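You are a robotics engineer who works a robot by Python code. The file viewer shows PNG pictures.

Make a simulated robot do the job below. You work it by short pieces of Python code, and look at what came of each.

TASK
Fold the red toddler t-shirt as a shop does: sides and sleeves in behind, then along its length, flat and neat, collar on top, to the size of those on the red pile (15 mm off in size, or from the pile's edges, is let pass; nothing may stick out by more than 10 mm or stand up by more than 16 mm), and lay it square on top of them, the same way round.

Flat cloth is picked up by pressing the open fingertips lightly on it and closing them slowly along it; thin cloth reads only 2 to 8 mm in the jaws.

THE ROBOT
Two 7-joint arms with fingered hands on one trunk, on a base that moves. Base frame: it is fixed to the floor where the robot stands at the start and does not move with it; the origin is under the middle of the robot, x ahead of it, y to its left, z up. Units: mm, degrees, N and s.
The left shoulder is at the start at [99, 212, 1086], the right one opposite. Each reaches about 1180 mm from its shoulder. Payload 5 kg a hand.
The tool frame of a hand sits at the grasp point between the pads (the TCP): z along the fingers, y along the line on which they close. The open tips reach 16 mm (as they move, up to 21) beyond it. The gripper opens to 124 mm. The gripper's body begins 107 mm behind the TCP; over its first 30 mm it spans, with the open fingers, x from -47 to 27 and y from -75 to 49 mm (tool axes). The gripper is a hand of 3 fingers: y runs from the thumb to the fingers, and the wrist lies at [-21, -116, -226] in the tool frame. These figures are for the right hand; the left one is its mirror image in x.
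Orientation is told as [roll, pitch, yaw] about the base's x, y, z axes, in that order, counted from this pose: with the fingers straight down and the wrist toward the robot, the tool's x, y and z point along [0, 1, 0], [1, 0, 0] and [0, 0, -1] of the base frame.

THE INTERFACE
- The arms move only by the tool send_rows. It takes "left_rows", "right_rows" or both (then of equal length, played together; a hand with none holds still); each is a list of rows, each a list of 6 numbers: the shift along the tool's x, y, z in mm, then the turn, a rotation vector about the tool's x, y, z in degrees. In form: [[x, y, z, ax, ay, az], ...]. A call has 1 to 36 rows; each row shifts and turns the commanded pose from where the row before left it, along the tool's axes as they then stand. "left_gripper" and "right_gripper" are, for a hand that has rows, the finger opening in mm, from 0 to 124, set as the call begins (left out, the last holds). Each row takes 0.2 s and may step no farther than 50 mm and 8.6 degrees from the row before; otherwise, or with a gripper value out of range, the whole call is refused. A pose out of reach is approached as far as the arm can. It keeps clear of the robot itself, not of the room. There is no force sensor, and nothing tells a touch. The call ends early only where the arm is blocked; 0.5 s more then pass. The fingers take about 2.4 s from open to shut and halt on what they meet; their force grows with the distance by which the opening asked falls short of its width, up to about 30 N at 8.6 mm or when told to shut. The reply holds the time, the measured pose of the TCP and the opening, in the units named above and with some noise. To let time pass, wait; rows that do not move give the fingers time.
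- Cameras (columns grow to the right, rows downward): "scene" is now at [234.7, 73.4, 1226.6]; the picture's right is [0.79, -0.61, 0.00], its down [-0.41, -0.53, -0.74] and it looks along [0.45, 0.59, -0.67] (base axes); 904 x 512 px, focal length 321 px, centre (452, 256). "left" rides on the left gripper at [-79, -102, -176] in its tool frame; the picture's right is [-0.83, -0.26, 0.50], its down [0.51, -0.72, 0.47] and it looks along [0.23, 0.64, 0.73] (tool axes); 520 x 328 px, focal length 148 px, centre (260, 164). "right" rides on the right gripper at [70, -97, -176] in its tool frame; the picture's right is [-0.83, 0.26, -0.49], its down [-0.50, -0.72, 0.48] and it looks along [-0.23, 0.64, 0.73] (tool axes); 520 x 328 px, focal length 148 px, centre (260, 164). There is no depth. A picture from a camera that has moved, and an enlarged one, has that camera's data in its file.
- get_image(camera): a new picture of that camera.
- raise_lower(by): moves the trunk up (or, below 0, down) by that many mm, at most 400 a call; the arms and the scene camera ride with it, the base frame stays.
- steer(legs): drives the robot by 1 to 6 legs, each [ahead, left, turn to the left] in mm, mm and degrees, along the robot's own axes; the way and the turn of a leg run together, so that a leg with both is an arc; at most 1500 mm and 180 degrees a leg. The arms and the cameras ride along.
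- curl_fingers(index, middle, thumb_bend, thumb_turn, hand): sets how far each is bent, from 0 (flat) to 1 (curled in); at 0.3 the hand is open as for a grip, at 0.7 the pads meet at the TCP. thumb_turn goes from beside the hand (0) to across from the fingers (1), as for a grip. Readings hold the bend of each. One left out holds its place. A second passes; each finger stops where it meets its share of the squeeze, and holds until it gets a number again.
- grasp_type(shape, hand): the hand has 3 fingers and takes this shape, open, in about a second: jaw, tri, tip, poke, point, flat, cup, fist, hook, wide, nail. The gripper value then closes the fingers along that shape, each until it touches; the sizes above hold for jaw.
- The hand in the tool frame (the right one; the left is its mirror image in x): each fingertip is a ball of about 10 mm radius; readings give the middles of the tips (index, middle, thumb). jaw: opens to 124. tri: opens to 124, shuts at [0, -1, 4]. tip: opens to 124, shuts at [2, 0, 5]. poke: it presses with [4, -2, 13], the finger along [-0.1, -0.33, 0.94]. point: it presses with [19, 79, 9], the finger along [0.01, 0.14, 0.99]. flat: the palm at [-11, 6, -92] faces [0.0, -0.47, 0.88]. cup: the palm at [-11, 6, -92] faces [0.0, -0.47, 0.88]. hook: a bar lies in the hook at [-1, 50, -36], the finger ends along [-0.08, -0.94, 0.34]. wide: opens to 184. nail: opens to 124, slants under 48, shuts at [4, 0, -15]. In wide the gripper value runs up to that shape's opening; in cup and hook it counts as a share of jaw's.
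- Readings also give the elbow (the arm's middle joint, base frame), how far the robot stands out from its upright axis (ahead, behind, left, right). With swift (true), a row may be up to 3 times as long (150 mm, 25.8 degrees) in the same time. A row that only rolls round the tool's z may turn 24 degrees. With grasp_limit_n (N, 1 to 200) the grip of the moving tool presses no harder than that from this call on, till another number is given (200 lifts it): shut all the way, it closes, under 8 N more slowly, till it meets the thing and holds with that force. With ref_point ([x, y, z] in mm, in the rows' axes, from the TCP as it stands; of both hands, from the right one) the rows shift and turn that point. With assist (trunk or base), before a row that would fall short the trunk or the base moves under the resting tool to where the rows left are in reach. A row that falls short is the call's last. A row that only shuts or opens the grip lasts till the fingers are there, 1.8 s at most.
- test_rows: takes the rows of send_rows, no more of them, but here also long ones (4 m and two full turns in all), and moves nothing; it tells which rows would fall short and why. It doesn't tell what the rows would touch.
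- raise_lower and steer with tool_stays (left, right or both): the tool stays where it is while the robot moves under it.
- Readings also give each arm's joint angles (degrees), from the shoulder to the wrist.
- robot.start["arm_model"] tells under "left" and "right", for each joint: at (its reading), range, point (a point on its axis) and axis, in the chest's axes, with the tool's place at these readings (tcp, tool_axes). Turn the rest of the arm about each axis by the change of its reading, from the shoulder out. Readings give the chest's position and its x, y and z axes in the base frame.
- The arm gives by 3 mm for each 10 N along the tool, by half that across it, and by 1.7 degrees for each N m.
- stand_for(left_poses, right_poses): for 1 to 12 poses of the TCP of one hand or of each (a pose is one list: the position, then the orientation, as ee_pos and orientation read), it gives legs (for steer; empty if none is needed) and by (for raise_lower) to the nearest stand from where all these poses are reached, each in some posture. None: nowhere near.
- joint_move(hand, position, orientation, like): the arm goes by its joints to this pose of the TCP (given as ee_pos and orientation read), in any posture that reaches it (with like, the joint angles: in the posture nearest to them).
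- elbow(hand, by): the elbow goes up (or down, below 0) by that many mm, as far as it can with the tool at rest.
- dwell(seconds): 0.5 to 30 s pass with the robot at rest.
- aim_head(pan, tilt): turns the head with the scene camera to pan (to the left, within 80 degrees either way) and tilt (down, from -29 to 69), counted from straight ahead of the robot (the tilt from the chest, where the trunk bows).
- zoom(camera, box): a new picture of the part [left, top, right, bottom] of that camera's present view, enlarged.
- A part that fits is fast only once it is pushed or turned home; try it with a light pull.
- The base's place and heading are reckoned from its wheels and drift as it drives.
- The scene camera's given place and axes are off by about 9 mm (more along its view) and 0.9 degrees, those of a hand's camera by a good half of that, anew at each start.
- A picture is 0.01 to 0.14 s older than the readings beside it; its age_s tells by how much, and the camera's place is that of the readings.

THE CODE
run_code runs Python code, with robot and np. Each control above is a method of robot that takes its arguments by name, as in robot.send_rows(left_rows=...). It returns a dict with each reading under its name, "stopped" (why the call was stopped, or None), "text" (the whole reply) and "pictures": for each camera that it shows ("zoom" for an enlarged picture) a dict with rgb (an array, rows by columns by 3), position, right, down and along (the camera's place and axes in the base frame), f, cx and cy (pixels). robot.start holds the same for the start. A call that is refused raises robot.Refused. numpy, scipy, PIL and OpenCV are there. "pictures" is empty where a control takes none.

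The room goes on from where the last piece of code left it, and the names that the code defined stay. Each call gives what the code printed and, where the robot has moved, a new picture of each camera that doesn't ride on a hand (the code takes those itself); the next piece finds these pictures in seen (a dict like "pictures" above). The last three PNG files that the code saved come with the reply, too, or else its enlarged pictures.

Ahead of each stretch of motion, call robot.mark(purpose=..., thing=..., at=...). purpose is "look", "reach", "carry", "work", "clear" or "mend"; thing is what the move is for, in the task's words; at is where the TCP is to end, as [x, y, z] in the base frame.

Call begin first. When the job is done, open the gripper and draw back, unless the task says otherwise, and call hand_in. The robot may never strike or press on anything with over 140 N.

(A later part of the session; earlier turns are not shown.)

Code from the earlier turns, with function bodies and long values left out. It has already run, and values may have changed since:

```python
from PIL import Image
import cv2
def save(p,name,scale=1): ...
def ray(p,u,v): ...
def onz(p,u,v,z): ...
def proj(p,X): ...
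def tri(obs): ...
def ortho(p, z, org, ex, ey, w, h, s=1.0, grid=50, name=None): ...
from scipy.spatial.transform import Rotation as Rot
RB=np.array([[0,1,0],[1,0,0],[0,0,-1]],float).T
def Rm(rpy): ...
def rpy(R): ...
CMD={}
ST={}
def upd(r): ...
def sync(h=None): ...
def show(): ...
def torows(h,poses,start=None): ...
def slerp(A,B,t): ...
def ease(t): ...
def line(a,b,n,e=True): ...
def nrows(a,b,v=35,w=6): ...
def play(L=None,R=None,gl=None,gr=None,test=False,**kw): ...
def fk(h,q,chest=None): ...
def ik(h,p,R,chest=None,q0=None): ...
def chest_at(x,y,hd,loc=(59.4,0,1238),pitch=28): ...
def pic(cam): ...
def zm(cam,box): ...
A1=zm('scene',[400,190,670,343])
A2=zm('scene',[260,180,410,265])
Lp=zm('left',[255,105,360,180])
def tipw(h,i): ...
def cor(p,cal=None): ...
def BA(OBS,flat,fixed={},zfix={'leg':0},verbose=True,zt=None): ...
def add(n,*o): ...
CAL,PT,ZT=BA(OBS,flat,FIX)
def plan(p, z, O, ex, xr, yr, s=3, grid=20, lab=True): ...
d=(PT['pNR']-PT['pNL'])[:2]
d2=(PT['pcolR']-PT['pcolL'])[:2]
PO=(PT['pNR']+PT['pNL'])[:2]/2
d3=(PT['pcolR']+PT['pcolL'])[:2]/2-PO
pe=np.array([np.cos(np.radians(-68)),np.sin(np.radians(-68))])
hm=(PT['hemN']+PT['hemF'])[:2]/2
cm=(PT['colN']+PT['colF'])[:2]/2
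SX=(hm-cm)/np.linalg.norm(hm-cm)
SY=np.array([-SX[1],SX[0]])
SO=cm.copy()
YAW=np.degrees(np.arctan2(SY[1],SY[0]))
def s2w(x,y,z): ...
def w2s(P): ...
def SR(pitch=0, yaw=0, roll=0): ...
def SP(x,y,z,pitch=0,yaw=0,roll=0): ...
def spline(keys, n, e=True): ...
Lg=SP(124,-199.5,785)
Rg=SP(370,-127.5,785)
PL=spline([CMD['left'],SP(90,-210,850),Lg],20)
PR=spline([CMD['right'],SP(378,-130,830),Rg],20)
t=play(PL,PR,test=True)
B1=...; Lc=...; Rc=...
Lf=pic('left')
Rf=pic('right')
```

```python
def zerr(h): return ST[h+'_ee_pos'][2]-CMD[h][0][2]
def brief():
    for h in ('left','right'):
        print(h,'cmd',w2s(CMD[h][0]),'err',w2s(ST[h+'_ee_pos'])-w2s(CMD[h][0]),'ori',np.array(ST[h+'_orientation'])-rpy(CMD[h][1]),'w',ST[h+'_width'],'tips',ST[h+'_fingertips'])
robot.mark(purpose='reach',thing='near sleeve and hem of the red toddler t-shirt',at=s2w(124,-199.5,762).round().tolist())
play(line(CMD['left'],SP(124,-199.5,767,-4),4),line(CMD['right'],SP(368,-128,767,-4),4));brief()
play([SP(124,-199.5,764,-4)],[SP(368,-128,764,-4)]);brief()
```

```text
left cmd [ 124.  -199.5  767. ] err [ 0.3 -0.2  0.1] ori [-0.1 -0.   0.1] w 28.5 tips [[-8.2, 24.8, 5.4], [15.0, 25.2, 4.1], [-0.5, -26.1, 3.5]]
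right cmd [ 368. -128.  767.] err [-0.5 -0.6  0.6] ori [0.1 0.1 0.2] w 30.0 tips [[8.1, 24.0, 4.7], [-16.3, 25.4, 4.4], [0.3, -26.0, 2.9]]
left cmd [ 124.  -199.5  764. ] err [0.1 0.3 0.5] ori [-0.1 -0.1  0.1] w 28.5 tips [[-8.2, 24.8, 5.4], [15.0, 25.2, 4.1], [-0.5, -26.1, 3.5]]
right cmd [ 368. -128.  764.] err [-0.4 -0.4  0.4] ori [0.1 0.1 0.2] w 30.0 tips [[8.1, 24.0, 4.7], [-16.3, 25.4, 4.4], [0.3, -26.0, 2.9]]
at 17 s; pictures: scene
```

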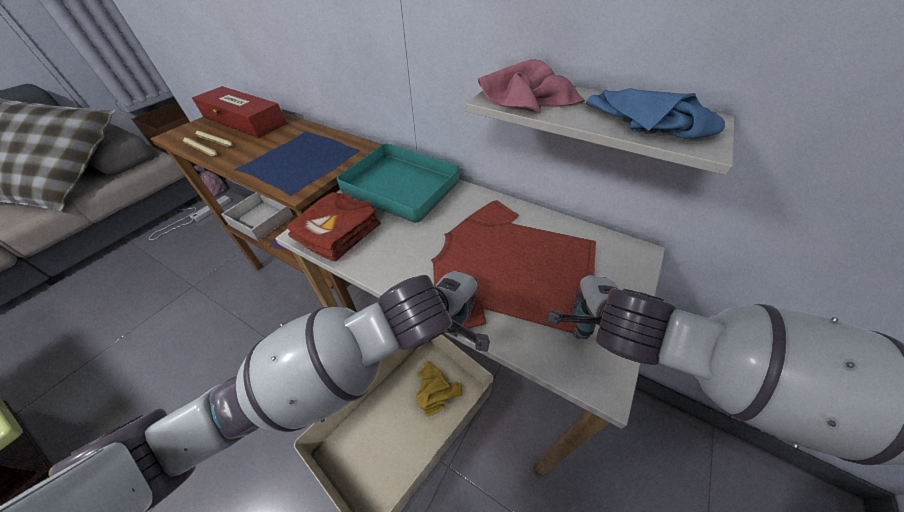

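```python
def tipz(h): return np.mean([t[2] for t in ST[h+'_fingertips']])
def touch(hands,step=2.0,nmax=5,thr=0.7):
    base={h:zerr(h)-tipz(h) for h in hands};done={h:False for h in hands}
    for i in range(nmax):
        a={h:[(CMD[h][0]-[0,0,step],CMD[h][1])] for h in hands if not done[h]}
        if not a: break
        play(a.get('left'),a.get('right'))
        for h in hands:
            g=zerr(h)-tipz(h)-base[h]
            print(h,'z',round(CMD[h][0][2],1),'give',round(g,2),ST[h+'_fingertips'])
            if g>thr: done[h]=True
    return done
print(touch(['left','right'],2.5,4));brief()
def both(boxL=[200,140,360,241],boxR=[160,140,320,241],name='a.png'):
    global Lc,Rc
    Lc=zm('left',boxL);Rc=zm('right',boxR)
    Image.fromarray(np.clip(np.hstack([Lc['rgb'],Rc['rgb']])*1.3,0,255).astype(np.uint8)).resize((1560,492),Image.LANCZOS).save(name)
both()
```

```text
left z 761.5 give 0.2 [[-8.2, 24.8, 5.4], [15.0, 25.2, 4.1], [-0.5, -26.1, 3.5]]
right z 761.5 give -0.4 [[8.1, 24.0, 4.7], [-16.3, 25.4, 4.4], [0.3, -26.0, 2.9]]
left z 759.0 give -0.2 [[-8.2, 24.8, 5.4], [15.0, 25.2, 4.1], [-0.5, -26.1, 3.5]]
right z 759.0 give 0.4 [[8.1, 24.0, 4.7], [-16.3, 25.4, 4.4], [0.3, -26.0, 2.9]]
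left z 756.5 give -0.3 [[-8.2, 24.8, 5.4], [15.0, 25.2, 4.1], [-0.5, -26.1, 3.5]]
right z 756.5 give 2.5 [[8.1, 24.0, 4.7], [-16.3, 25.4, 4.4], [0.3, -26.0, 2.9]]
left z 754.0 give -0.0 [[-8.2, 24.8, 5.4], [15.0, 25.2, 4.1], [0.5, -24.9, 4.4]]
right z 756.5 give 2.83 [[8.1, 24.0, 4.7], [-16.3, 25.4, 4.4], [0.4, -25.0, 3.1]]
{'left': False, 'right': True}
left cmd [ 124.  -199.5  754. ] err [-0.1 -0.9  0.8] ori [-0.1 -0.1  0.1] w 28.7 tips [[-8.2, 24.8, 5.4], [15.0, 25.2, 4.1], [0.5, -24.9, 4.4]]
right cmd [ 368.  -128.   756.5] err [-0.6 -0.6  3.3] ori [0.2 0.4 0.3] w 29.1 tips [[8.1, 24.0, 4.7], [-16.3, 25.4, 4.4], [0.4, -25.0, 3.1]]
at 19 s; pictures: scene, a.png
```

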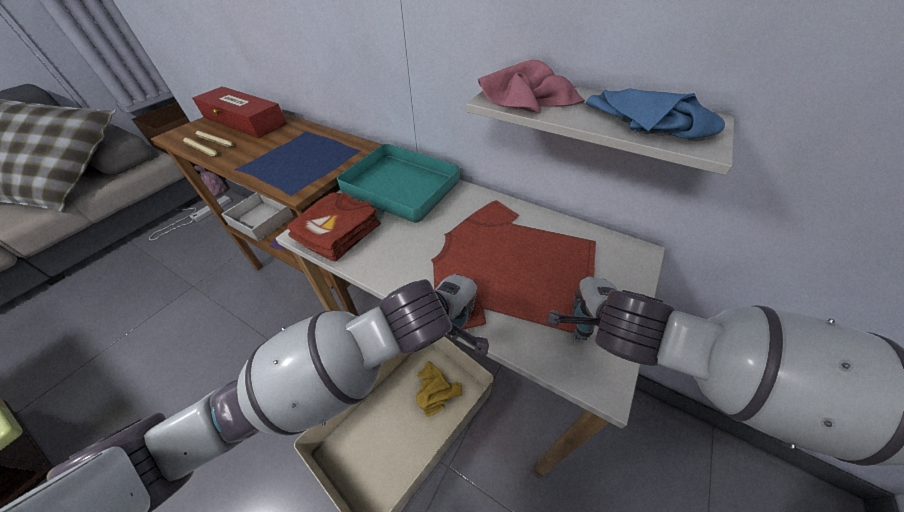

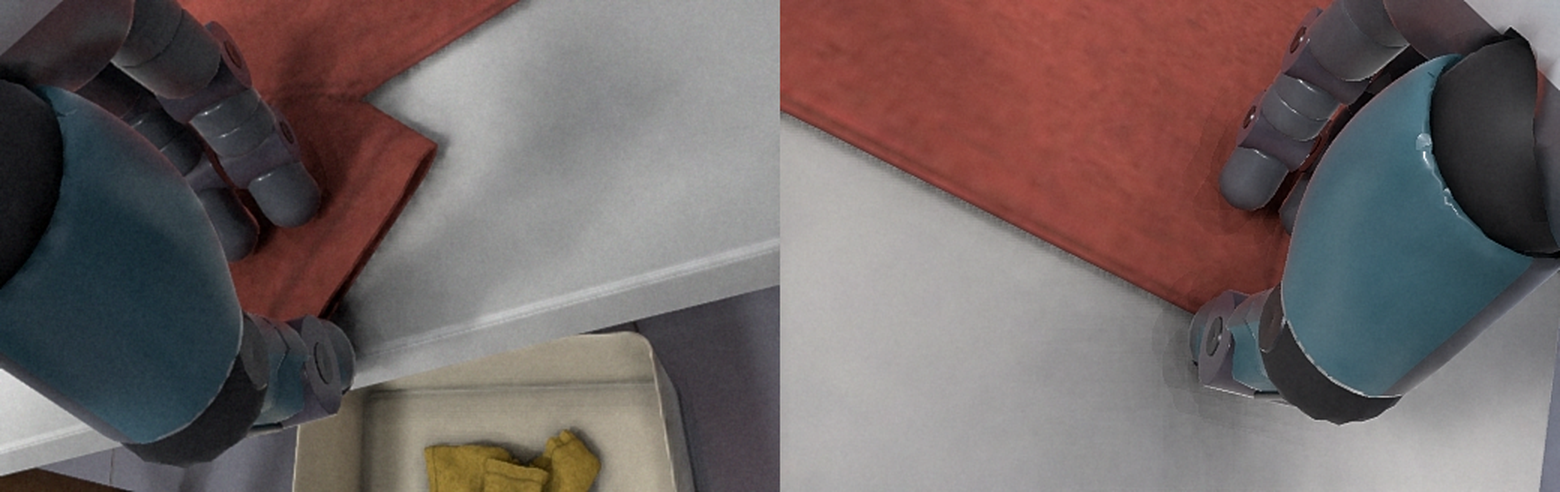

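```python
robot.mark(purpose='work',thing='pinch the near sleeve and hem of the red toddler t-shirt',at=s2w(124,-187,753).round().tolist())
for w,dy in ((22,4),(14,8),(7,11.5),(0,13)):
    play(line(CMD['left'],SP(124,-199.5+dy,752.5,-2),2,False),line(CMD['right'],SP(368,-128+dy,757.5,-2),2,False),gl=w,gr=w)
    brief()
both()
```

```text
left cmd [ 124.  -195.5  752.5] err [ 0.7 -3.1  1.8] ori [ 0.2  0.1 -0.1] w 17.1 tips [[-7.8, 14.3, 3.1], [15.3, 16.3, 3.3], [0.6, -22.7, 4.6]]
right cmd [ 368.  -124.   757.5] err [-0.  -0.4  0.8] ori [-0.1 -0.3 -0.2] w 16.3 tips [[8.1, 16.4, 4.1], [-16.1, 17.0, 3.7], [-0.9, -16.1, 2.6]]
left cmd [ 124.  -191.5  752.5] err [ 1.3 -4.3  2.6] ori [ 0.1  0.3 -0.1] w 12.3 tips [[-8.1, 12.3, 3.4], [14.9, 15.9, 3.8], [1.2, -24.2, 4.9]]
right cmd [ 368.  -120.   757.5] err [ 0.1 -1.4  0.4] ori [-0.1 -0.2 -0.1] w 11.4 tips [[8.6, 12.5, 4.6], [-16.6, 13.3, 4.2], [0.7, -11.0, 1.8]]
left cmd [ 124.  -188.   752.5] err [ 1.6 -7.8  2.2] ori [ 0.1  0.9 -0.3] w 8.0 tips [[-8.3, 2.9, 1.4], [15.7, 9.7, 1.9], [1.2, -24.2, 4.9]]
right cmd [ 368.  -116.5  757.5] err [ 0.6 -1.5  0.7] ori [-0.1 -0.3 -0.2] w 7.6 tips [[9.0, 10.7, 4.2], [-16.6, 10.7, 2.9], [-0.5, -5.2, 0.8]]
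left cmd [ 124.  -186.5  752.5] err [  2.2 -11.9   1.7] ori [ 0.1  1.3 -0.3] w 0.0 tips [[-8.8, -9.9, -2.3], [14.1, -0.7, -0.8], [2.0, -20.2, 5.6]]
right cmd [ 368.  -115.   757.5] err [ 0.3 -1.3  0.6] ori [-0.1 -0.4 -0.2] w 0.6 tips [[4.3, 9.7, 3.6], [-14.9, 6.2, 3.4], [-2.9, -2.0, 1.0]]
at 25 s; pictures: scene, a.png
```

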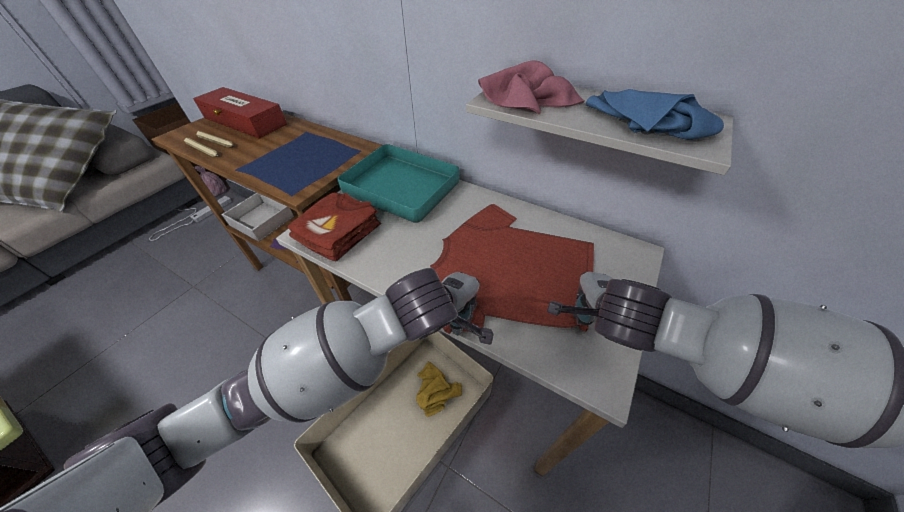

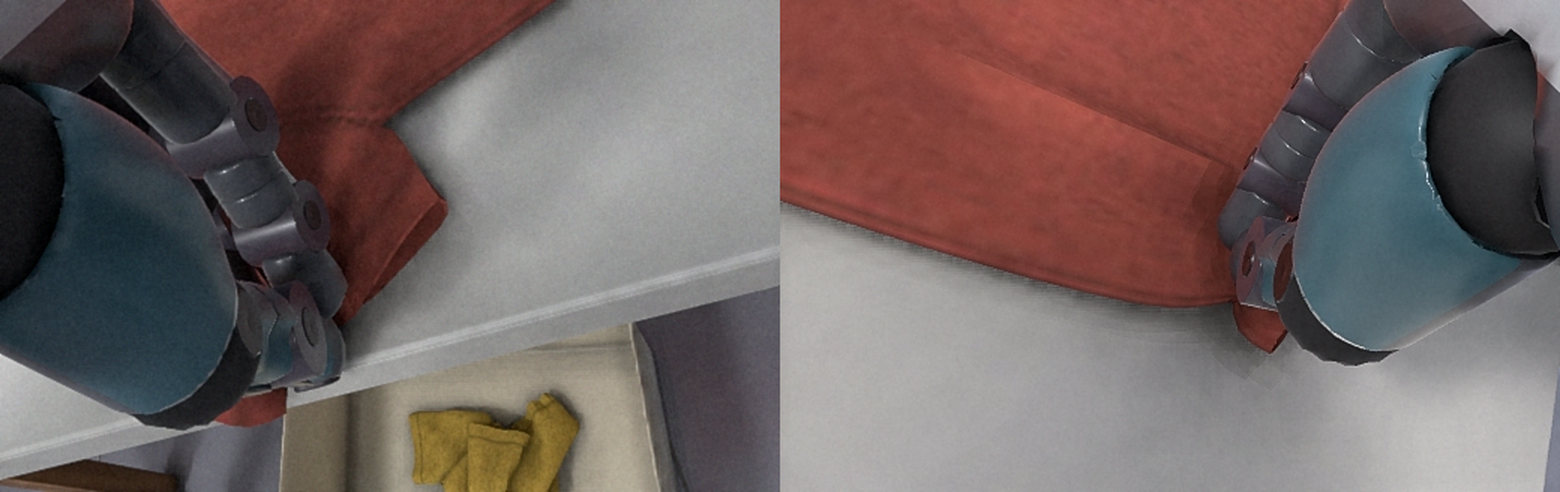

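```python
def around(cam,P,half):
    p=pic(cam);u,v=proj(cor(p),P);W,H=p['rgb'].shape[1],p['rgb'].shape[0]
    hw=half;hh=half*H/W
    u=np.clip(u,hw,W-hw);v=np.clip(v,hh,H-hh)
    return zm(cam,[u-hw,v-hh,u+hw,v+hh])
def sheet(ps,name,cols=2,w=700,gain=1.35):
    ims=[cv2.resize(np.clip(p['rgb']*gain,0,255).astype(np.uint8),(w,int(w*0.6)),interpolation=cv2.INTER_CUBIC) for p in ps]
    while len(ims)%cols: ims.append(np.zeros_like(ims[0]))
    Image.fromarray(np.vstack([np.hstack(ims[i:i+cols]) for i in range(0,len(ims),cols)])).save(name)
pl,pr=np.array(ST['left_ee_pos']),np.array(ST['right_ee_pos'])
sheet([around('left',pl,45),around('right',pr,45),around('right',pl,70),around('left',pr,60),around('scene',pl,75),around('scene',pr,75)],'a.png')
```

```text
at 25 s; pictures: a.png
```

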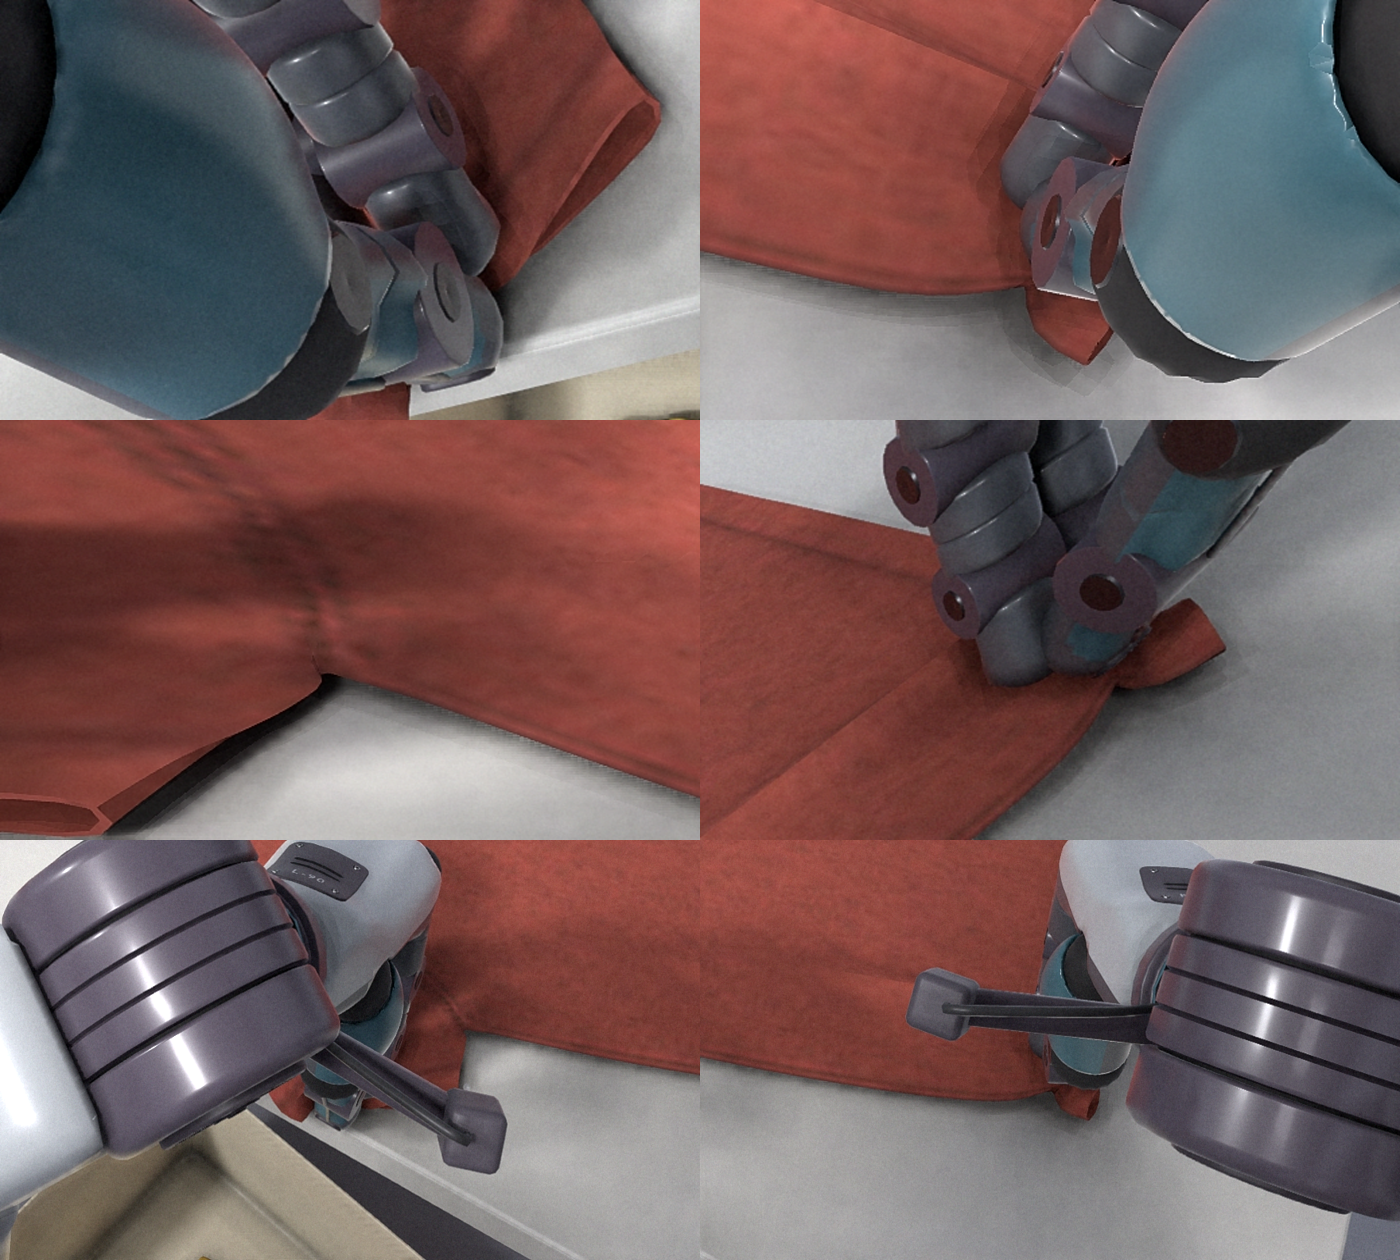

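```python
robot.mark(purpose='work',thing='fold the near side of the red toddler t-shirt',at=s2w(124,-195,778).round().tolist())
play([SP(125,-197,755,-2),SP(125,-197,763,-2),SP(125,-196,772,-1),SP(125,-195,778,0)],[SP(368,-115,760,-2),SP(368,-115,766,-2),SP(368,-114,772,-1),SP(368,-113,777,0)]);brief()
pl,pr=np.array(ST['left_ee_pos']),np.array(ST['right_ee_pos'])
sheet([around('left',pl,60),around('right',pr,60),around('right',pl,90),around('left',pr,60)],'a.png')
```

```text
left cmd [ 125. -195.  778.] err [-0.4 -0.6  0.3] ori [-0.2 -0.3 -0.1] w 0.0 tips [[-8.4, 0.1, 2.7], [16.0, 5.2, 3.8], [3.7, -9.1, 3.0]]
right cmd [ 368. -113.  777.] err [ 0.9 -1.1  0.4] ori [ 0.1  0.  -0.2] w 0.4 tips [[4.2, 8.1, 4.3], [-14.9, 6.2, 3.4], [-2.9, -2.0, 1.0]]
at 27 s; pictures: scene, a.png
```

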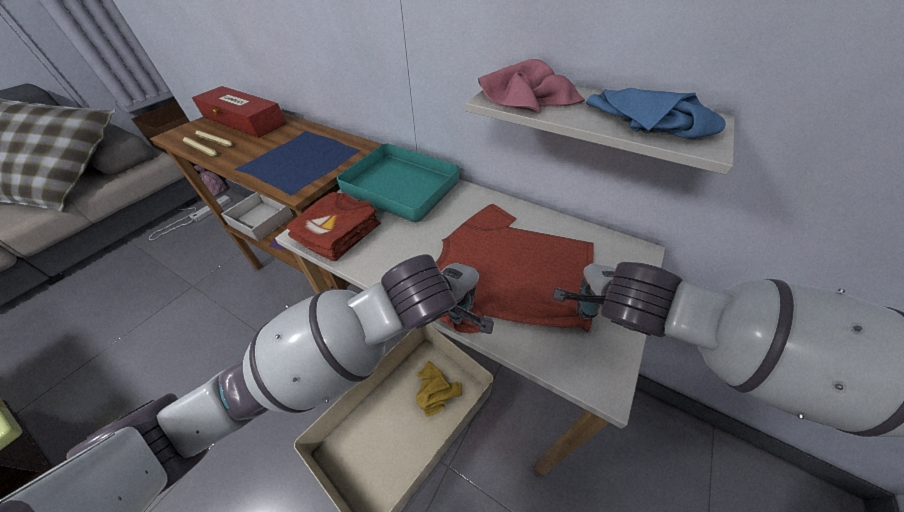

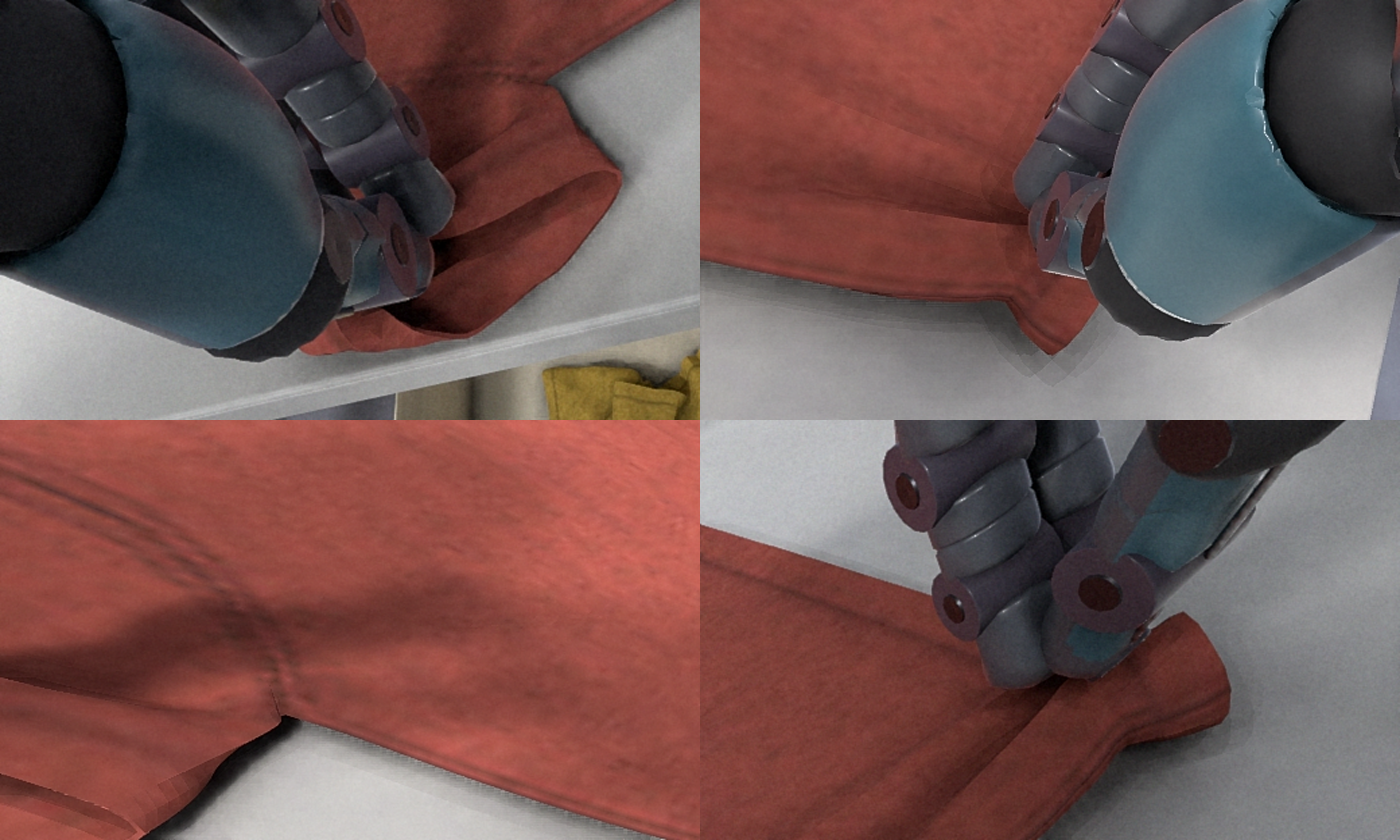

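```python
def sview(name='b.png',z=748,xr=(-60,460),yr=(-260,260),s=1.8):
    global B1
    B1=zm('scene',[395,185,675,344])
    Image.fromarray(plan(B1,z,SO,SX,xr,yr,s)).save(name)
def hview(name='c.png',z=748,xr=(-40,440),yr=(-240,160),s=1.6):
    global Lf,Rf
    Lf=pic('left');Rf=pic('right')
    Image.fromarray(np.hstack([plan(p,z,SO,SX,xr,yr,s) for p in (Lf,Rf)])).save(name)
sview();hview()
```

```text
at 27 s; pictures: b.png, c.png
```

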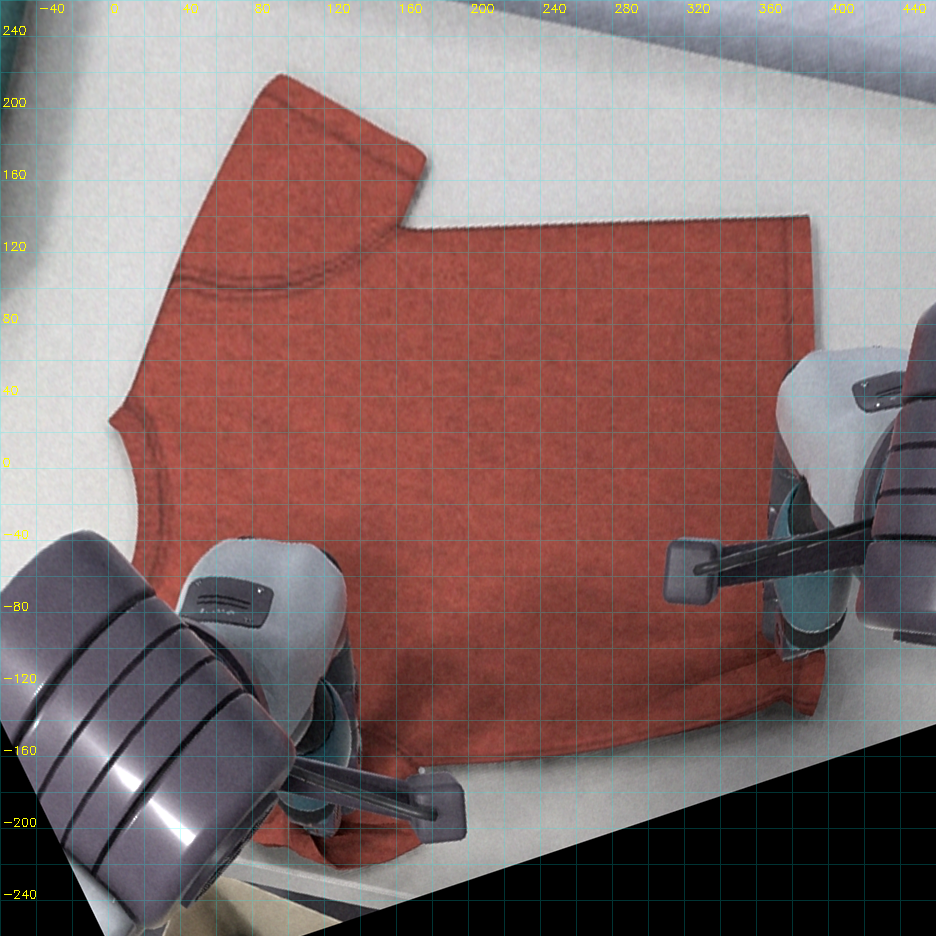

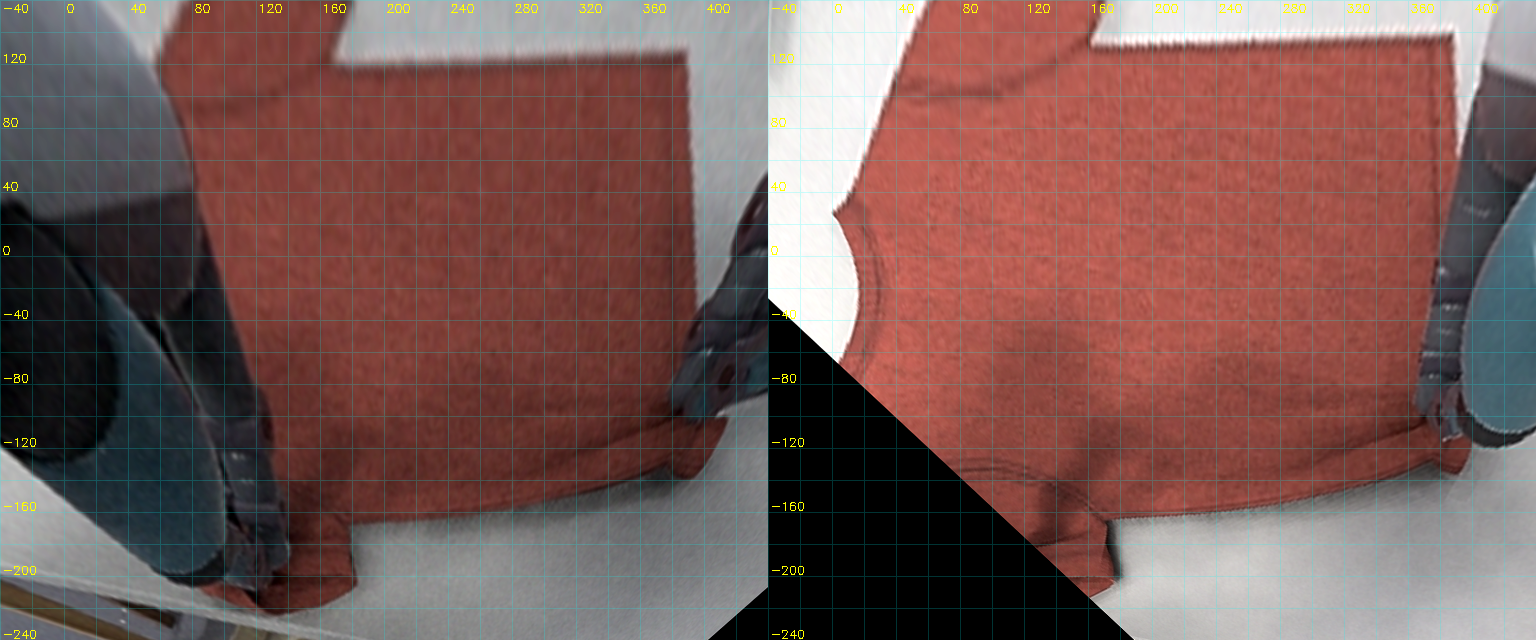

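```python
def reframe(dx,dy,da):
    global SO,SX,SY,YAW
    SO=SO+SX*dx+SY*dy;YAW+=da
    SY=np.array([np.cos(np.radians(YAW)),np.sin(np.radians(YAW))]);SX=np.array([SY[1],-SY[0]])
reframe(2.5,-22.3,2.2)
sh0=PT['shR_b'][:2];shl=(PT['shL_t']-PT['shR_b'])[:2];SHL=np.linalg.norm(shl);shl/=SHL;shn=np.array([shl[1],-shl[0]])
def dshelf(P):
    d=np.array(P)[:2]-sh0;a=d@shn;b=d@shl
    return np.linalg.norm([max(0,-a),max(0,-b,b-SHL),max(0,1064-P[2],P[2]-1150)])
def clear(h,poses):
    s=-1 if h=='right' else 1
    w=[dshelf(p+R@np.array([21*s,-116,-226]))-65 for p,R in poses]
    k=[dshelf(p+R@np.array([10*s,10,-140]))-45 for p,R in poses]
    return round(min(w)),round(min(k))
print(w2s(CMD['left'][0]),w2s(CMD['right'][0]))
PL=spline([CMD['left'],SP(117,-155,815,4),SP(119,-95,848,12),SP(120,-35,832,18),SP(120,8,795,20)],18)
PR=spline([CMD['right'],SP(363,-99,790,5),SP(365,-82,801,14),SP(366,-58,798,22),SP(366,-42,786,26)],18)
print(clear('left',PL),clear('right',PR))
t=play(PL,PR,test=True)
if 'fall short' not in t['text']:
    robot.mark(purpose='work',thing='fold the near side of the red toddler t-shirt',at=PL[-1][0].round().tolist())
    play(PL,PR);brief();sview()
    Lf=pic('left');Rf=pic('right');sheet([zm('left',[200,60,520,262]),zm('right',[0,60,320,262])],'a.png',w=760)
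```

```text
[ 115.8 -177.3  778. ] [ 361.7 -104.7  777. ]
(67, 87) (25, 100)
every row is in reach
left fingertips at the last pose, as now bent (base frame): [[723.0, 601.0, 793.0], [713.0, 623.0, 789.0], [709.0, 605.0, 795.0]]
right fingertips at the last pose, as now bent (base frame): [[824.0, 385.0, 778.0], [833.0, 369.0, 781.0], [822.0, 375.0, 786.0]]
left cmd [120.   8. 795.] err [ 0.6 -0.1 -0.1] ori [ 0.  -0.2 -0.1] w 0.0 tips [[-9.1, 1.4, 3.0], [16.0, 7.3, 4.4], [4.3, -6.9, 3.7]]
right cmd [366. -42. 786.] err [ 0.8 -0.5  0. ] ori [-0.2 -0.2  0.1] w 0.4 tips [[4.2, 8.1, 4.3], [-14.9, 6.2, 3.4], [-2.9, -2.0, 1.0]]
at 31 s; pictures: scene, b.png, a.png
```

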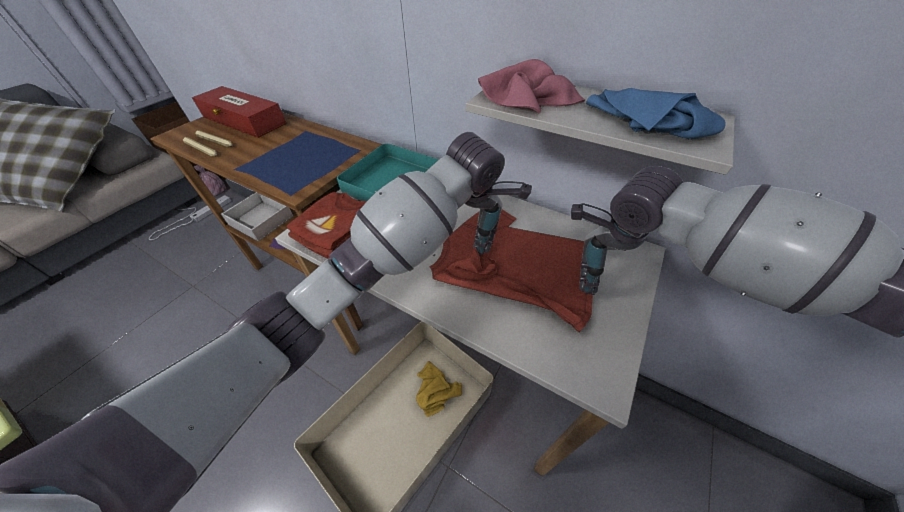

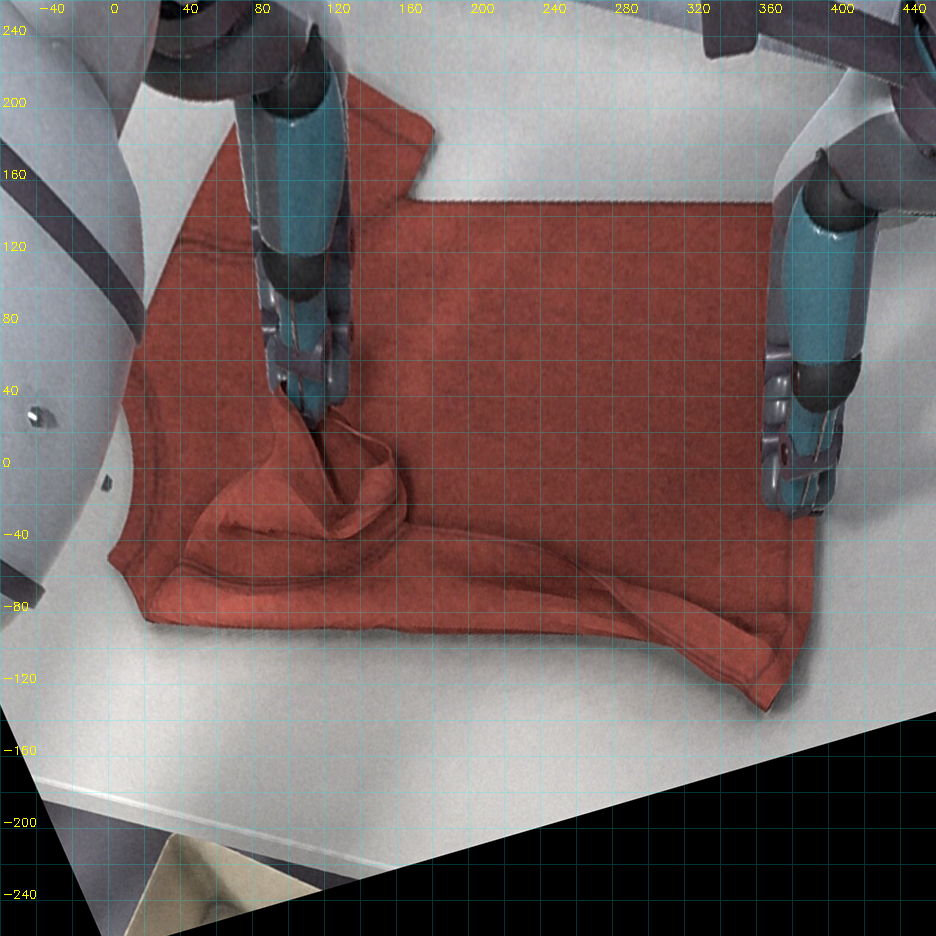

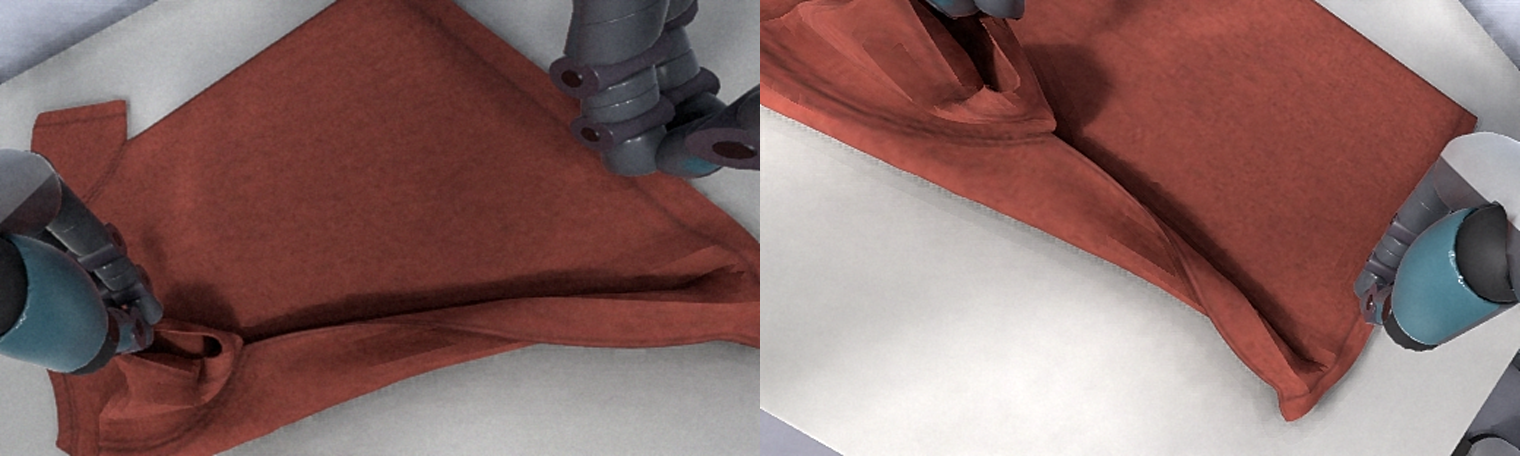

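```python
c=s2w(335,-100,752)
V1=around('scene',c,60);V2=around('right',c,65);V3=around('left',c,65)
sheet([V1,V2,V3,around('scene',s2w(115,-20,765),60)],'a.png',w=760)
Image.fromarray(np.hstack([plan(p,752,SO,SX,(240,420),(-160,-20),3) for p in (V1,V2,V3)])).save('b.png')
```

```text
at 31 s; pictures: a.png, b.png
```

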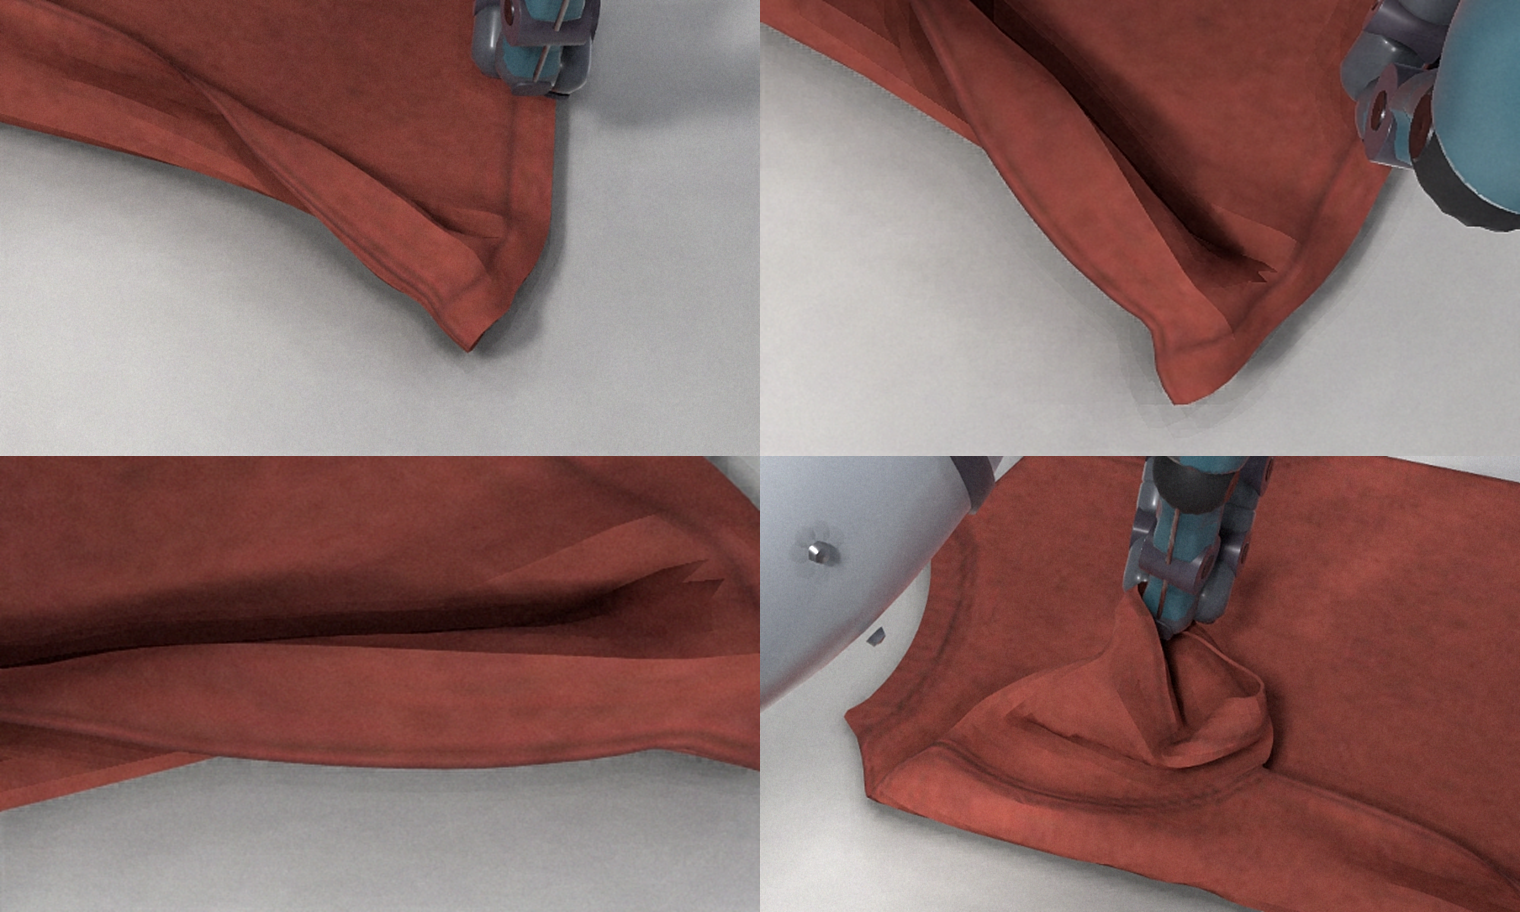

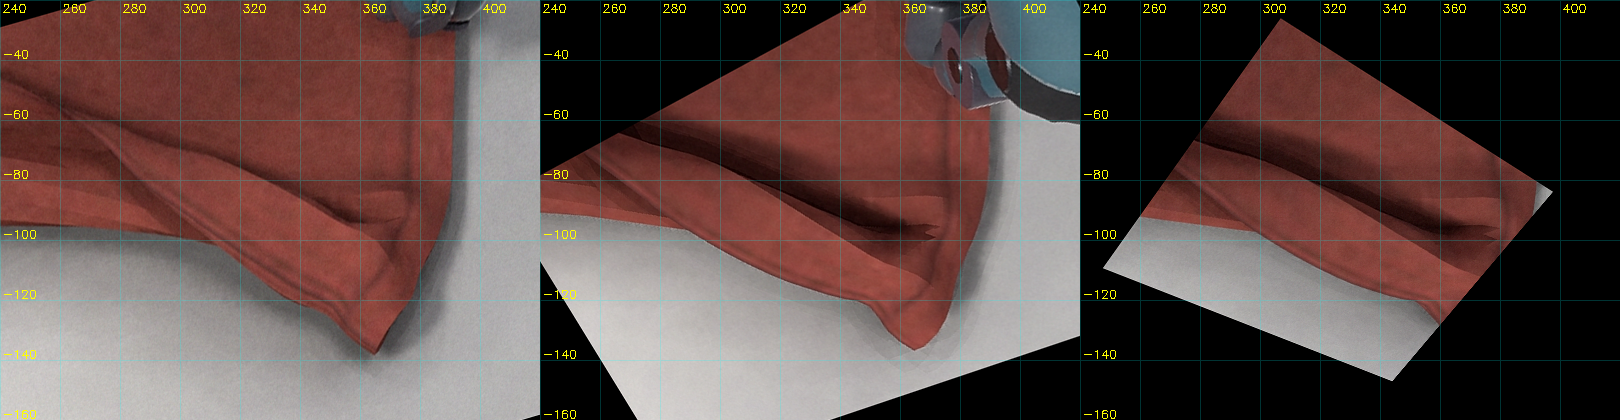

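```python
def sp(p,u,v,w=760): # sheet-cell pixel -> picture pixel
    H,W=p['rgb'].shape[:2];return (cor(p),u*W/w,v*H/(w*0.6))
def T(*o): X,e=tri(o);return w2s(X),np.round(e,1)
print('kink',T(sp(V1,425,300),sp(V2,392,328),sp(V3,660,294)))
print('corner',T(sp(V1,470,350),sp(V2,420,404)))
print('notch',T(sp(V1,500,237),sp(V2,517,272),sp(V3,722,122)))
print('seam x ridge',T(sp(V1,492,275),sp(V2,470,335)))
# side seam as a curve: intersect rays of V2 with the curve in V1
def curvetri(pa,ca,pb,cb):
    from scipy.interpolate import interp1d
    cb=np.array(cb,float);t=np.linspace(0,len(cb)-1,300);cbf=interp1d(np.arange(len(cb)),cb,axis=0)(t)
    for a in ca:
        best=min(((tri([sp(pa,*a),sp(pb,*b)])) for b in cbf),key=lambda r:r[1][0]);print(a,w2s(best[0]),round(best[1][0],1))
curvetri(V2,[(165,40),(200,110),(232,152),(280,222),(330,277)],V3,[(0,262),(100,282),(220,300),(330,310),(450,312),(560,304),(660,294)])
curvetri(V2,[(270,55),(320,110),(370,185),(420,260)],V3,[(0,210),(100,196),(200,188),(320,188),(450,193),(560,200),(660,203),(758,202)])
```

```text
kink (array([ 351. , -121.5,  750.8]), array([0.7, 1. , 1.5]))
corner (array([ 366.1, -136.3,  751. ]), array([0.3, 0.3]))
notch (array([372.2, -96.2, 759. ]), array([0.7, 2. , 1.7]))
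seam x ridge (array([ 368.3, -113.5,  760.5]), array([1.2, 1.2]))
(165, 40) [268.4 -74.8 792.8] 0.0
(200, 110) [281.9 -85.1 791.6] 0.0
(232, 152) [291.8 -91.8 781.9] 0.0
(280, 222) [307.2 -96.  810.2] 0.1
(330, 277) [ 325.7 -108.8  777.1] 0.7
(270, 55) [288.6 -67.7 808.7] 0.0
(320, 110) [303.2 -74.8 790.1] 0.0
(370, 185) [321.4 -85.4 789. ] 0.0
(420, 260) [340.8 -97.  783.9] 0.0
at 31 s; pictures: none, as the robot has not moved
```

```python
curvetri(V2,[(165,40),(200,110),(232,152),(280,222),(330,277)],V1,[(185,72),(215,105),(245,140),(280,180),(315,215),(350,250),(385,278),(425,300)])
curvetri(V2,[(270,55),(320,110),(370,185),(420,260)],V1,[(225,102),(270,120),(330,150),(385,185),(430,217),(465,245),(492,275)])
print(w2s(V1['position']),w2s(V2['position']),w2s(V3['position']))
```

```text
(165, 40) [265.6 -76.4 772.3] 0.0
(200, 110) [280.3 -87.9 769.6] 0.0
(232, 152) [291.5 -94.4 764.8] 0.1
(280, 222) [ 310.1 -106.   759.7] 0.0
(330, 277) [ 328.6 -114.9  753.6] 0.0
(270, 55) [286.4 -70.  757. ] 0.1
(320, 110) [304.2 -77.1 760.2] 0.1
(370, 185) [324.3 -88.5 764.8] 0.1
(420, 260) [ 344.4 -100.   766.8] 0.0
[ 219.  -533.1 1371.6] [297.8 -54.8 983.1] [203.8 -27.8 990.2]
at 31 s; pictures: none, as the robot has not moved
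```

```python
robot.mark(purpose='mend',thing='near side edge of the red toddler t-shirt',at=s2w(284,-78,767).round().tolist())
PR=spline([CMD['right'],SP(325,-60,802,12,-12),SP(286,-77,792,0,-25),SP(284,-78,768,0,-25)],12)
t=play(R=PR,test=True)
if 'fall short' not in t['text']:
    play(R=PR,gr=42);brief()
    c=s2w(290,-78,758)
    sheet([around('scene',c,60),around('right',c,65),around('left',c,65)],'a.png',w=760)
```

```text
every row is in reach
right fingertips at the last pose, as now bent (base frame): [[752.0, 430.0, 764.0], [753.0, 411.0, 765.0], [744.0, 421.0, 768.0]]
left cmd [120.   8. 795.] err [ 0.2 -0.3 -0.2] ori [ 0.  -0.3 -0.1] w 0.0 tips [[-8.0, 1.3, 2.7], [16.0, 7.3, 4.4], [4.3, -6.9, 3.7]]
right cmd [284. -78. 768.] err [ 0.9 -0.7  0.1] ori [-0.1  0.   0.2] w 42.0 tips [[8.3, 29.9, 4.9], [-15.7, 30.0, 5.0], [-0.4, -32.1, 3.8]]
at 34 s; pictures: scene, a.png
```

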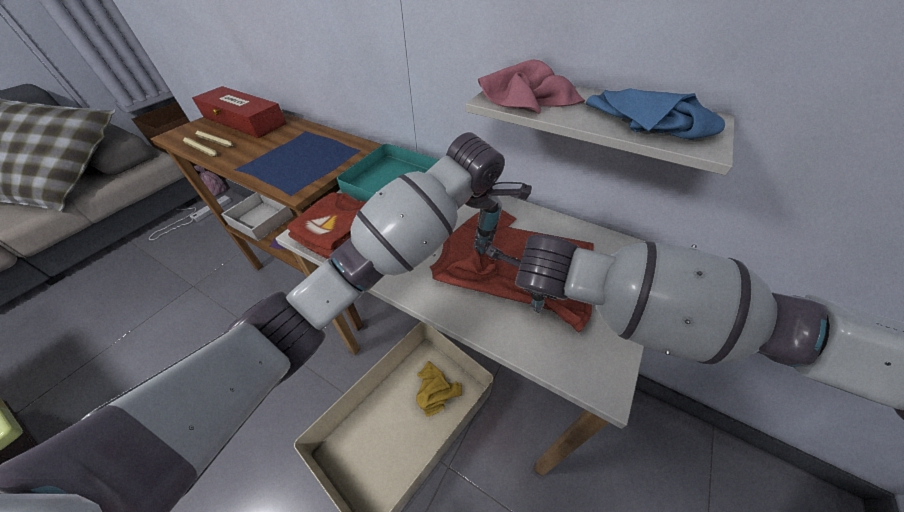

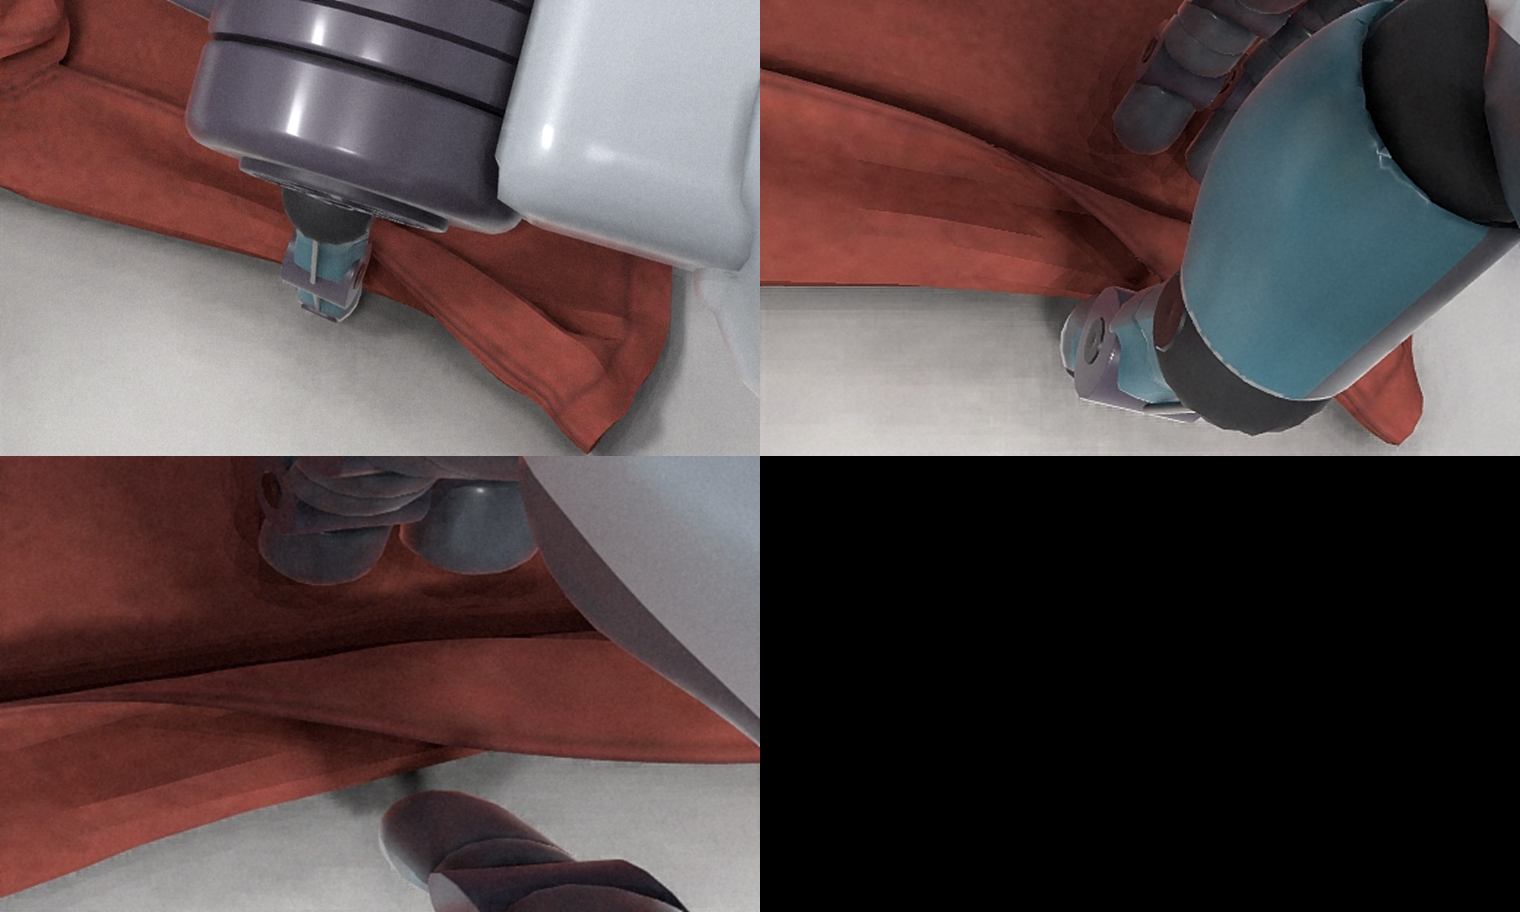

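```python
play(line(CMD['left'],CMD['left'],2),line(CMD['right'],SP(286,-74,768,0,-25),2,False),gr=22)
play(R=line(CMD['right'],SP(287,-71,768,0,-25),3,False),gr=0);brief()
c=s2w(290,-72,758)
sheet([around('scene',c,60),around('right',c,65),around('left',c,65)],'a.png',w=760)
```

```text
left cmd [120.   8. 795.] err [ 0.2 -0.4  0. ] ori [ 0.  -0.3 -0.1] w 0.0 tips [[-8.0, 1.3, 2.7], [16.0, 7.3, 4.4], [4.3, -6.9, 3.7]]
right cmd [287. -71. 768.] err [ 0.8 -1.3  0.4] ori [-0.1  0.1  0.2] w 0.0 tips [[8.1, 9.7, 4.7], [-16.7, 8.2, 4.9], [0.2, -11.0, 4.0]]
at 37 s; pictures: scene, a.png
```

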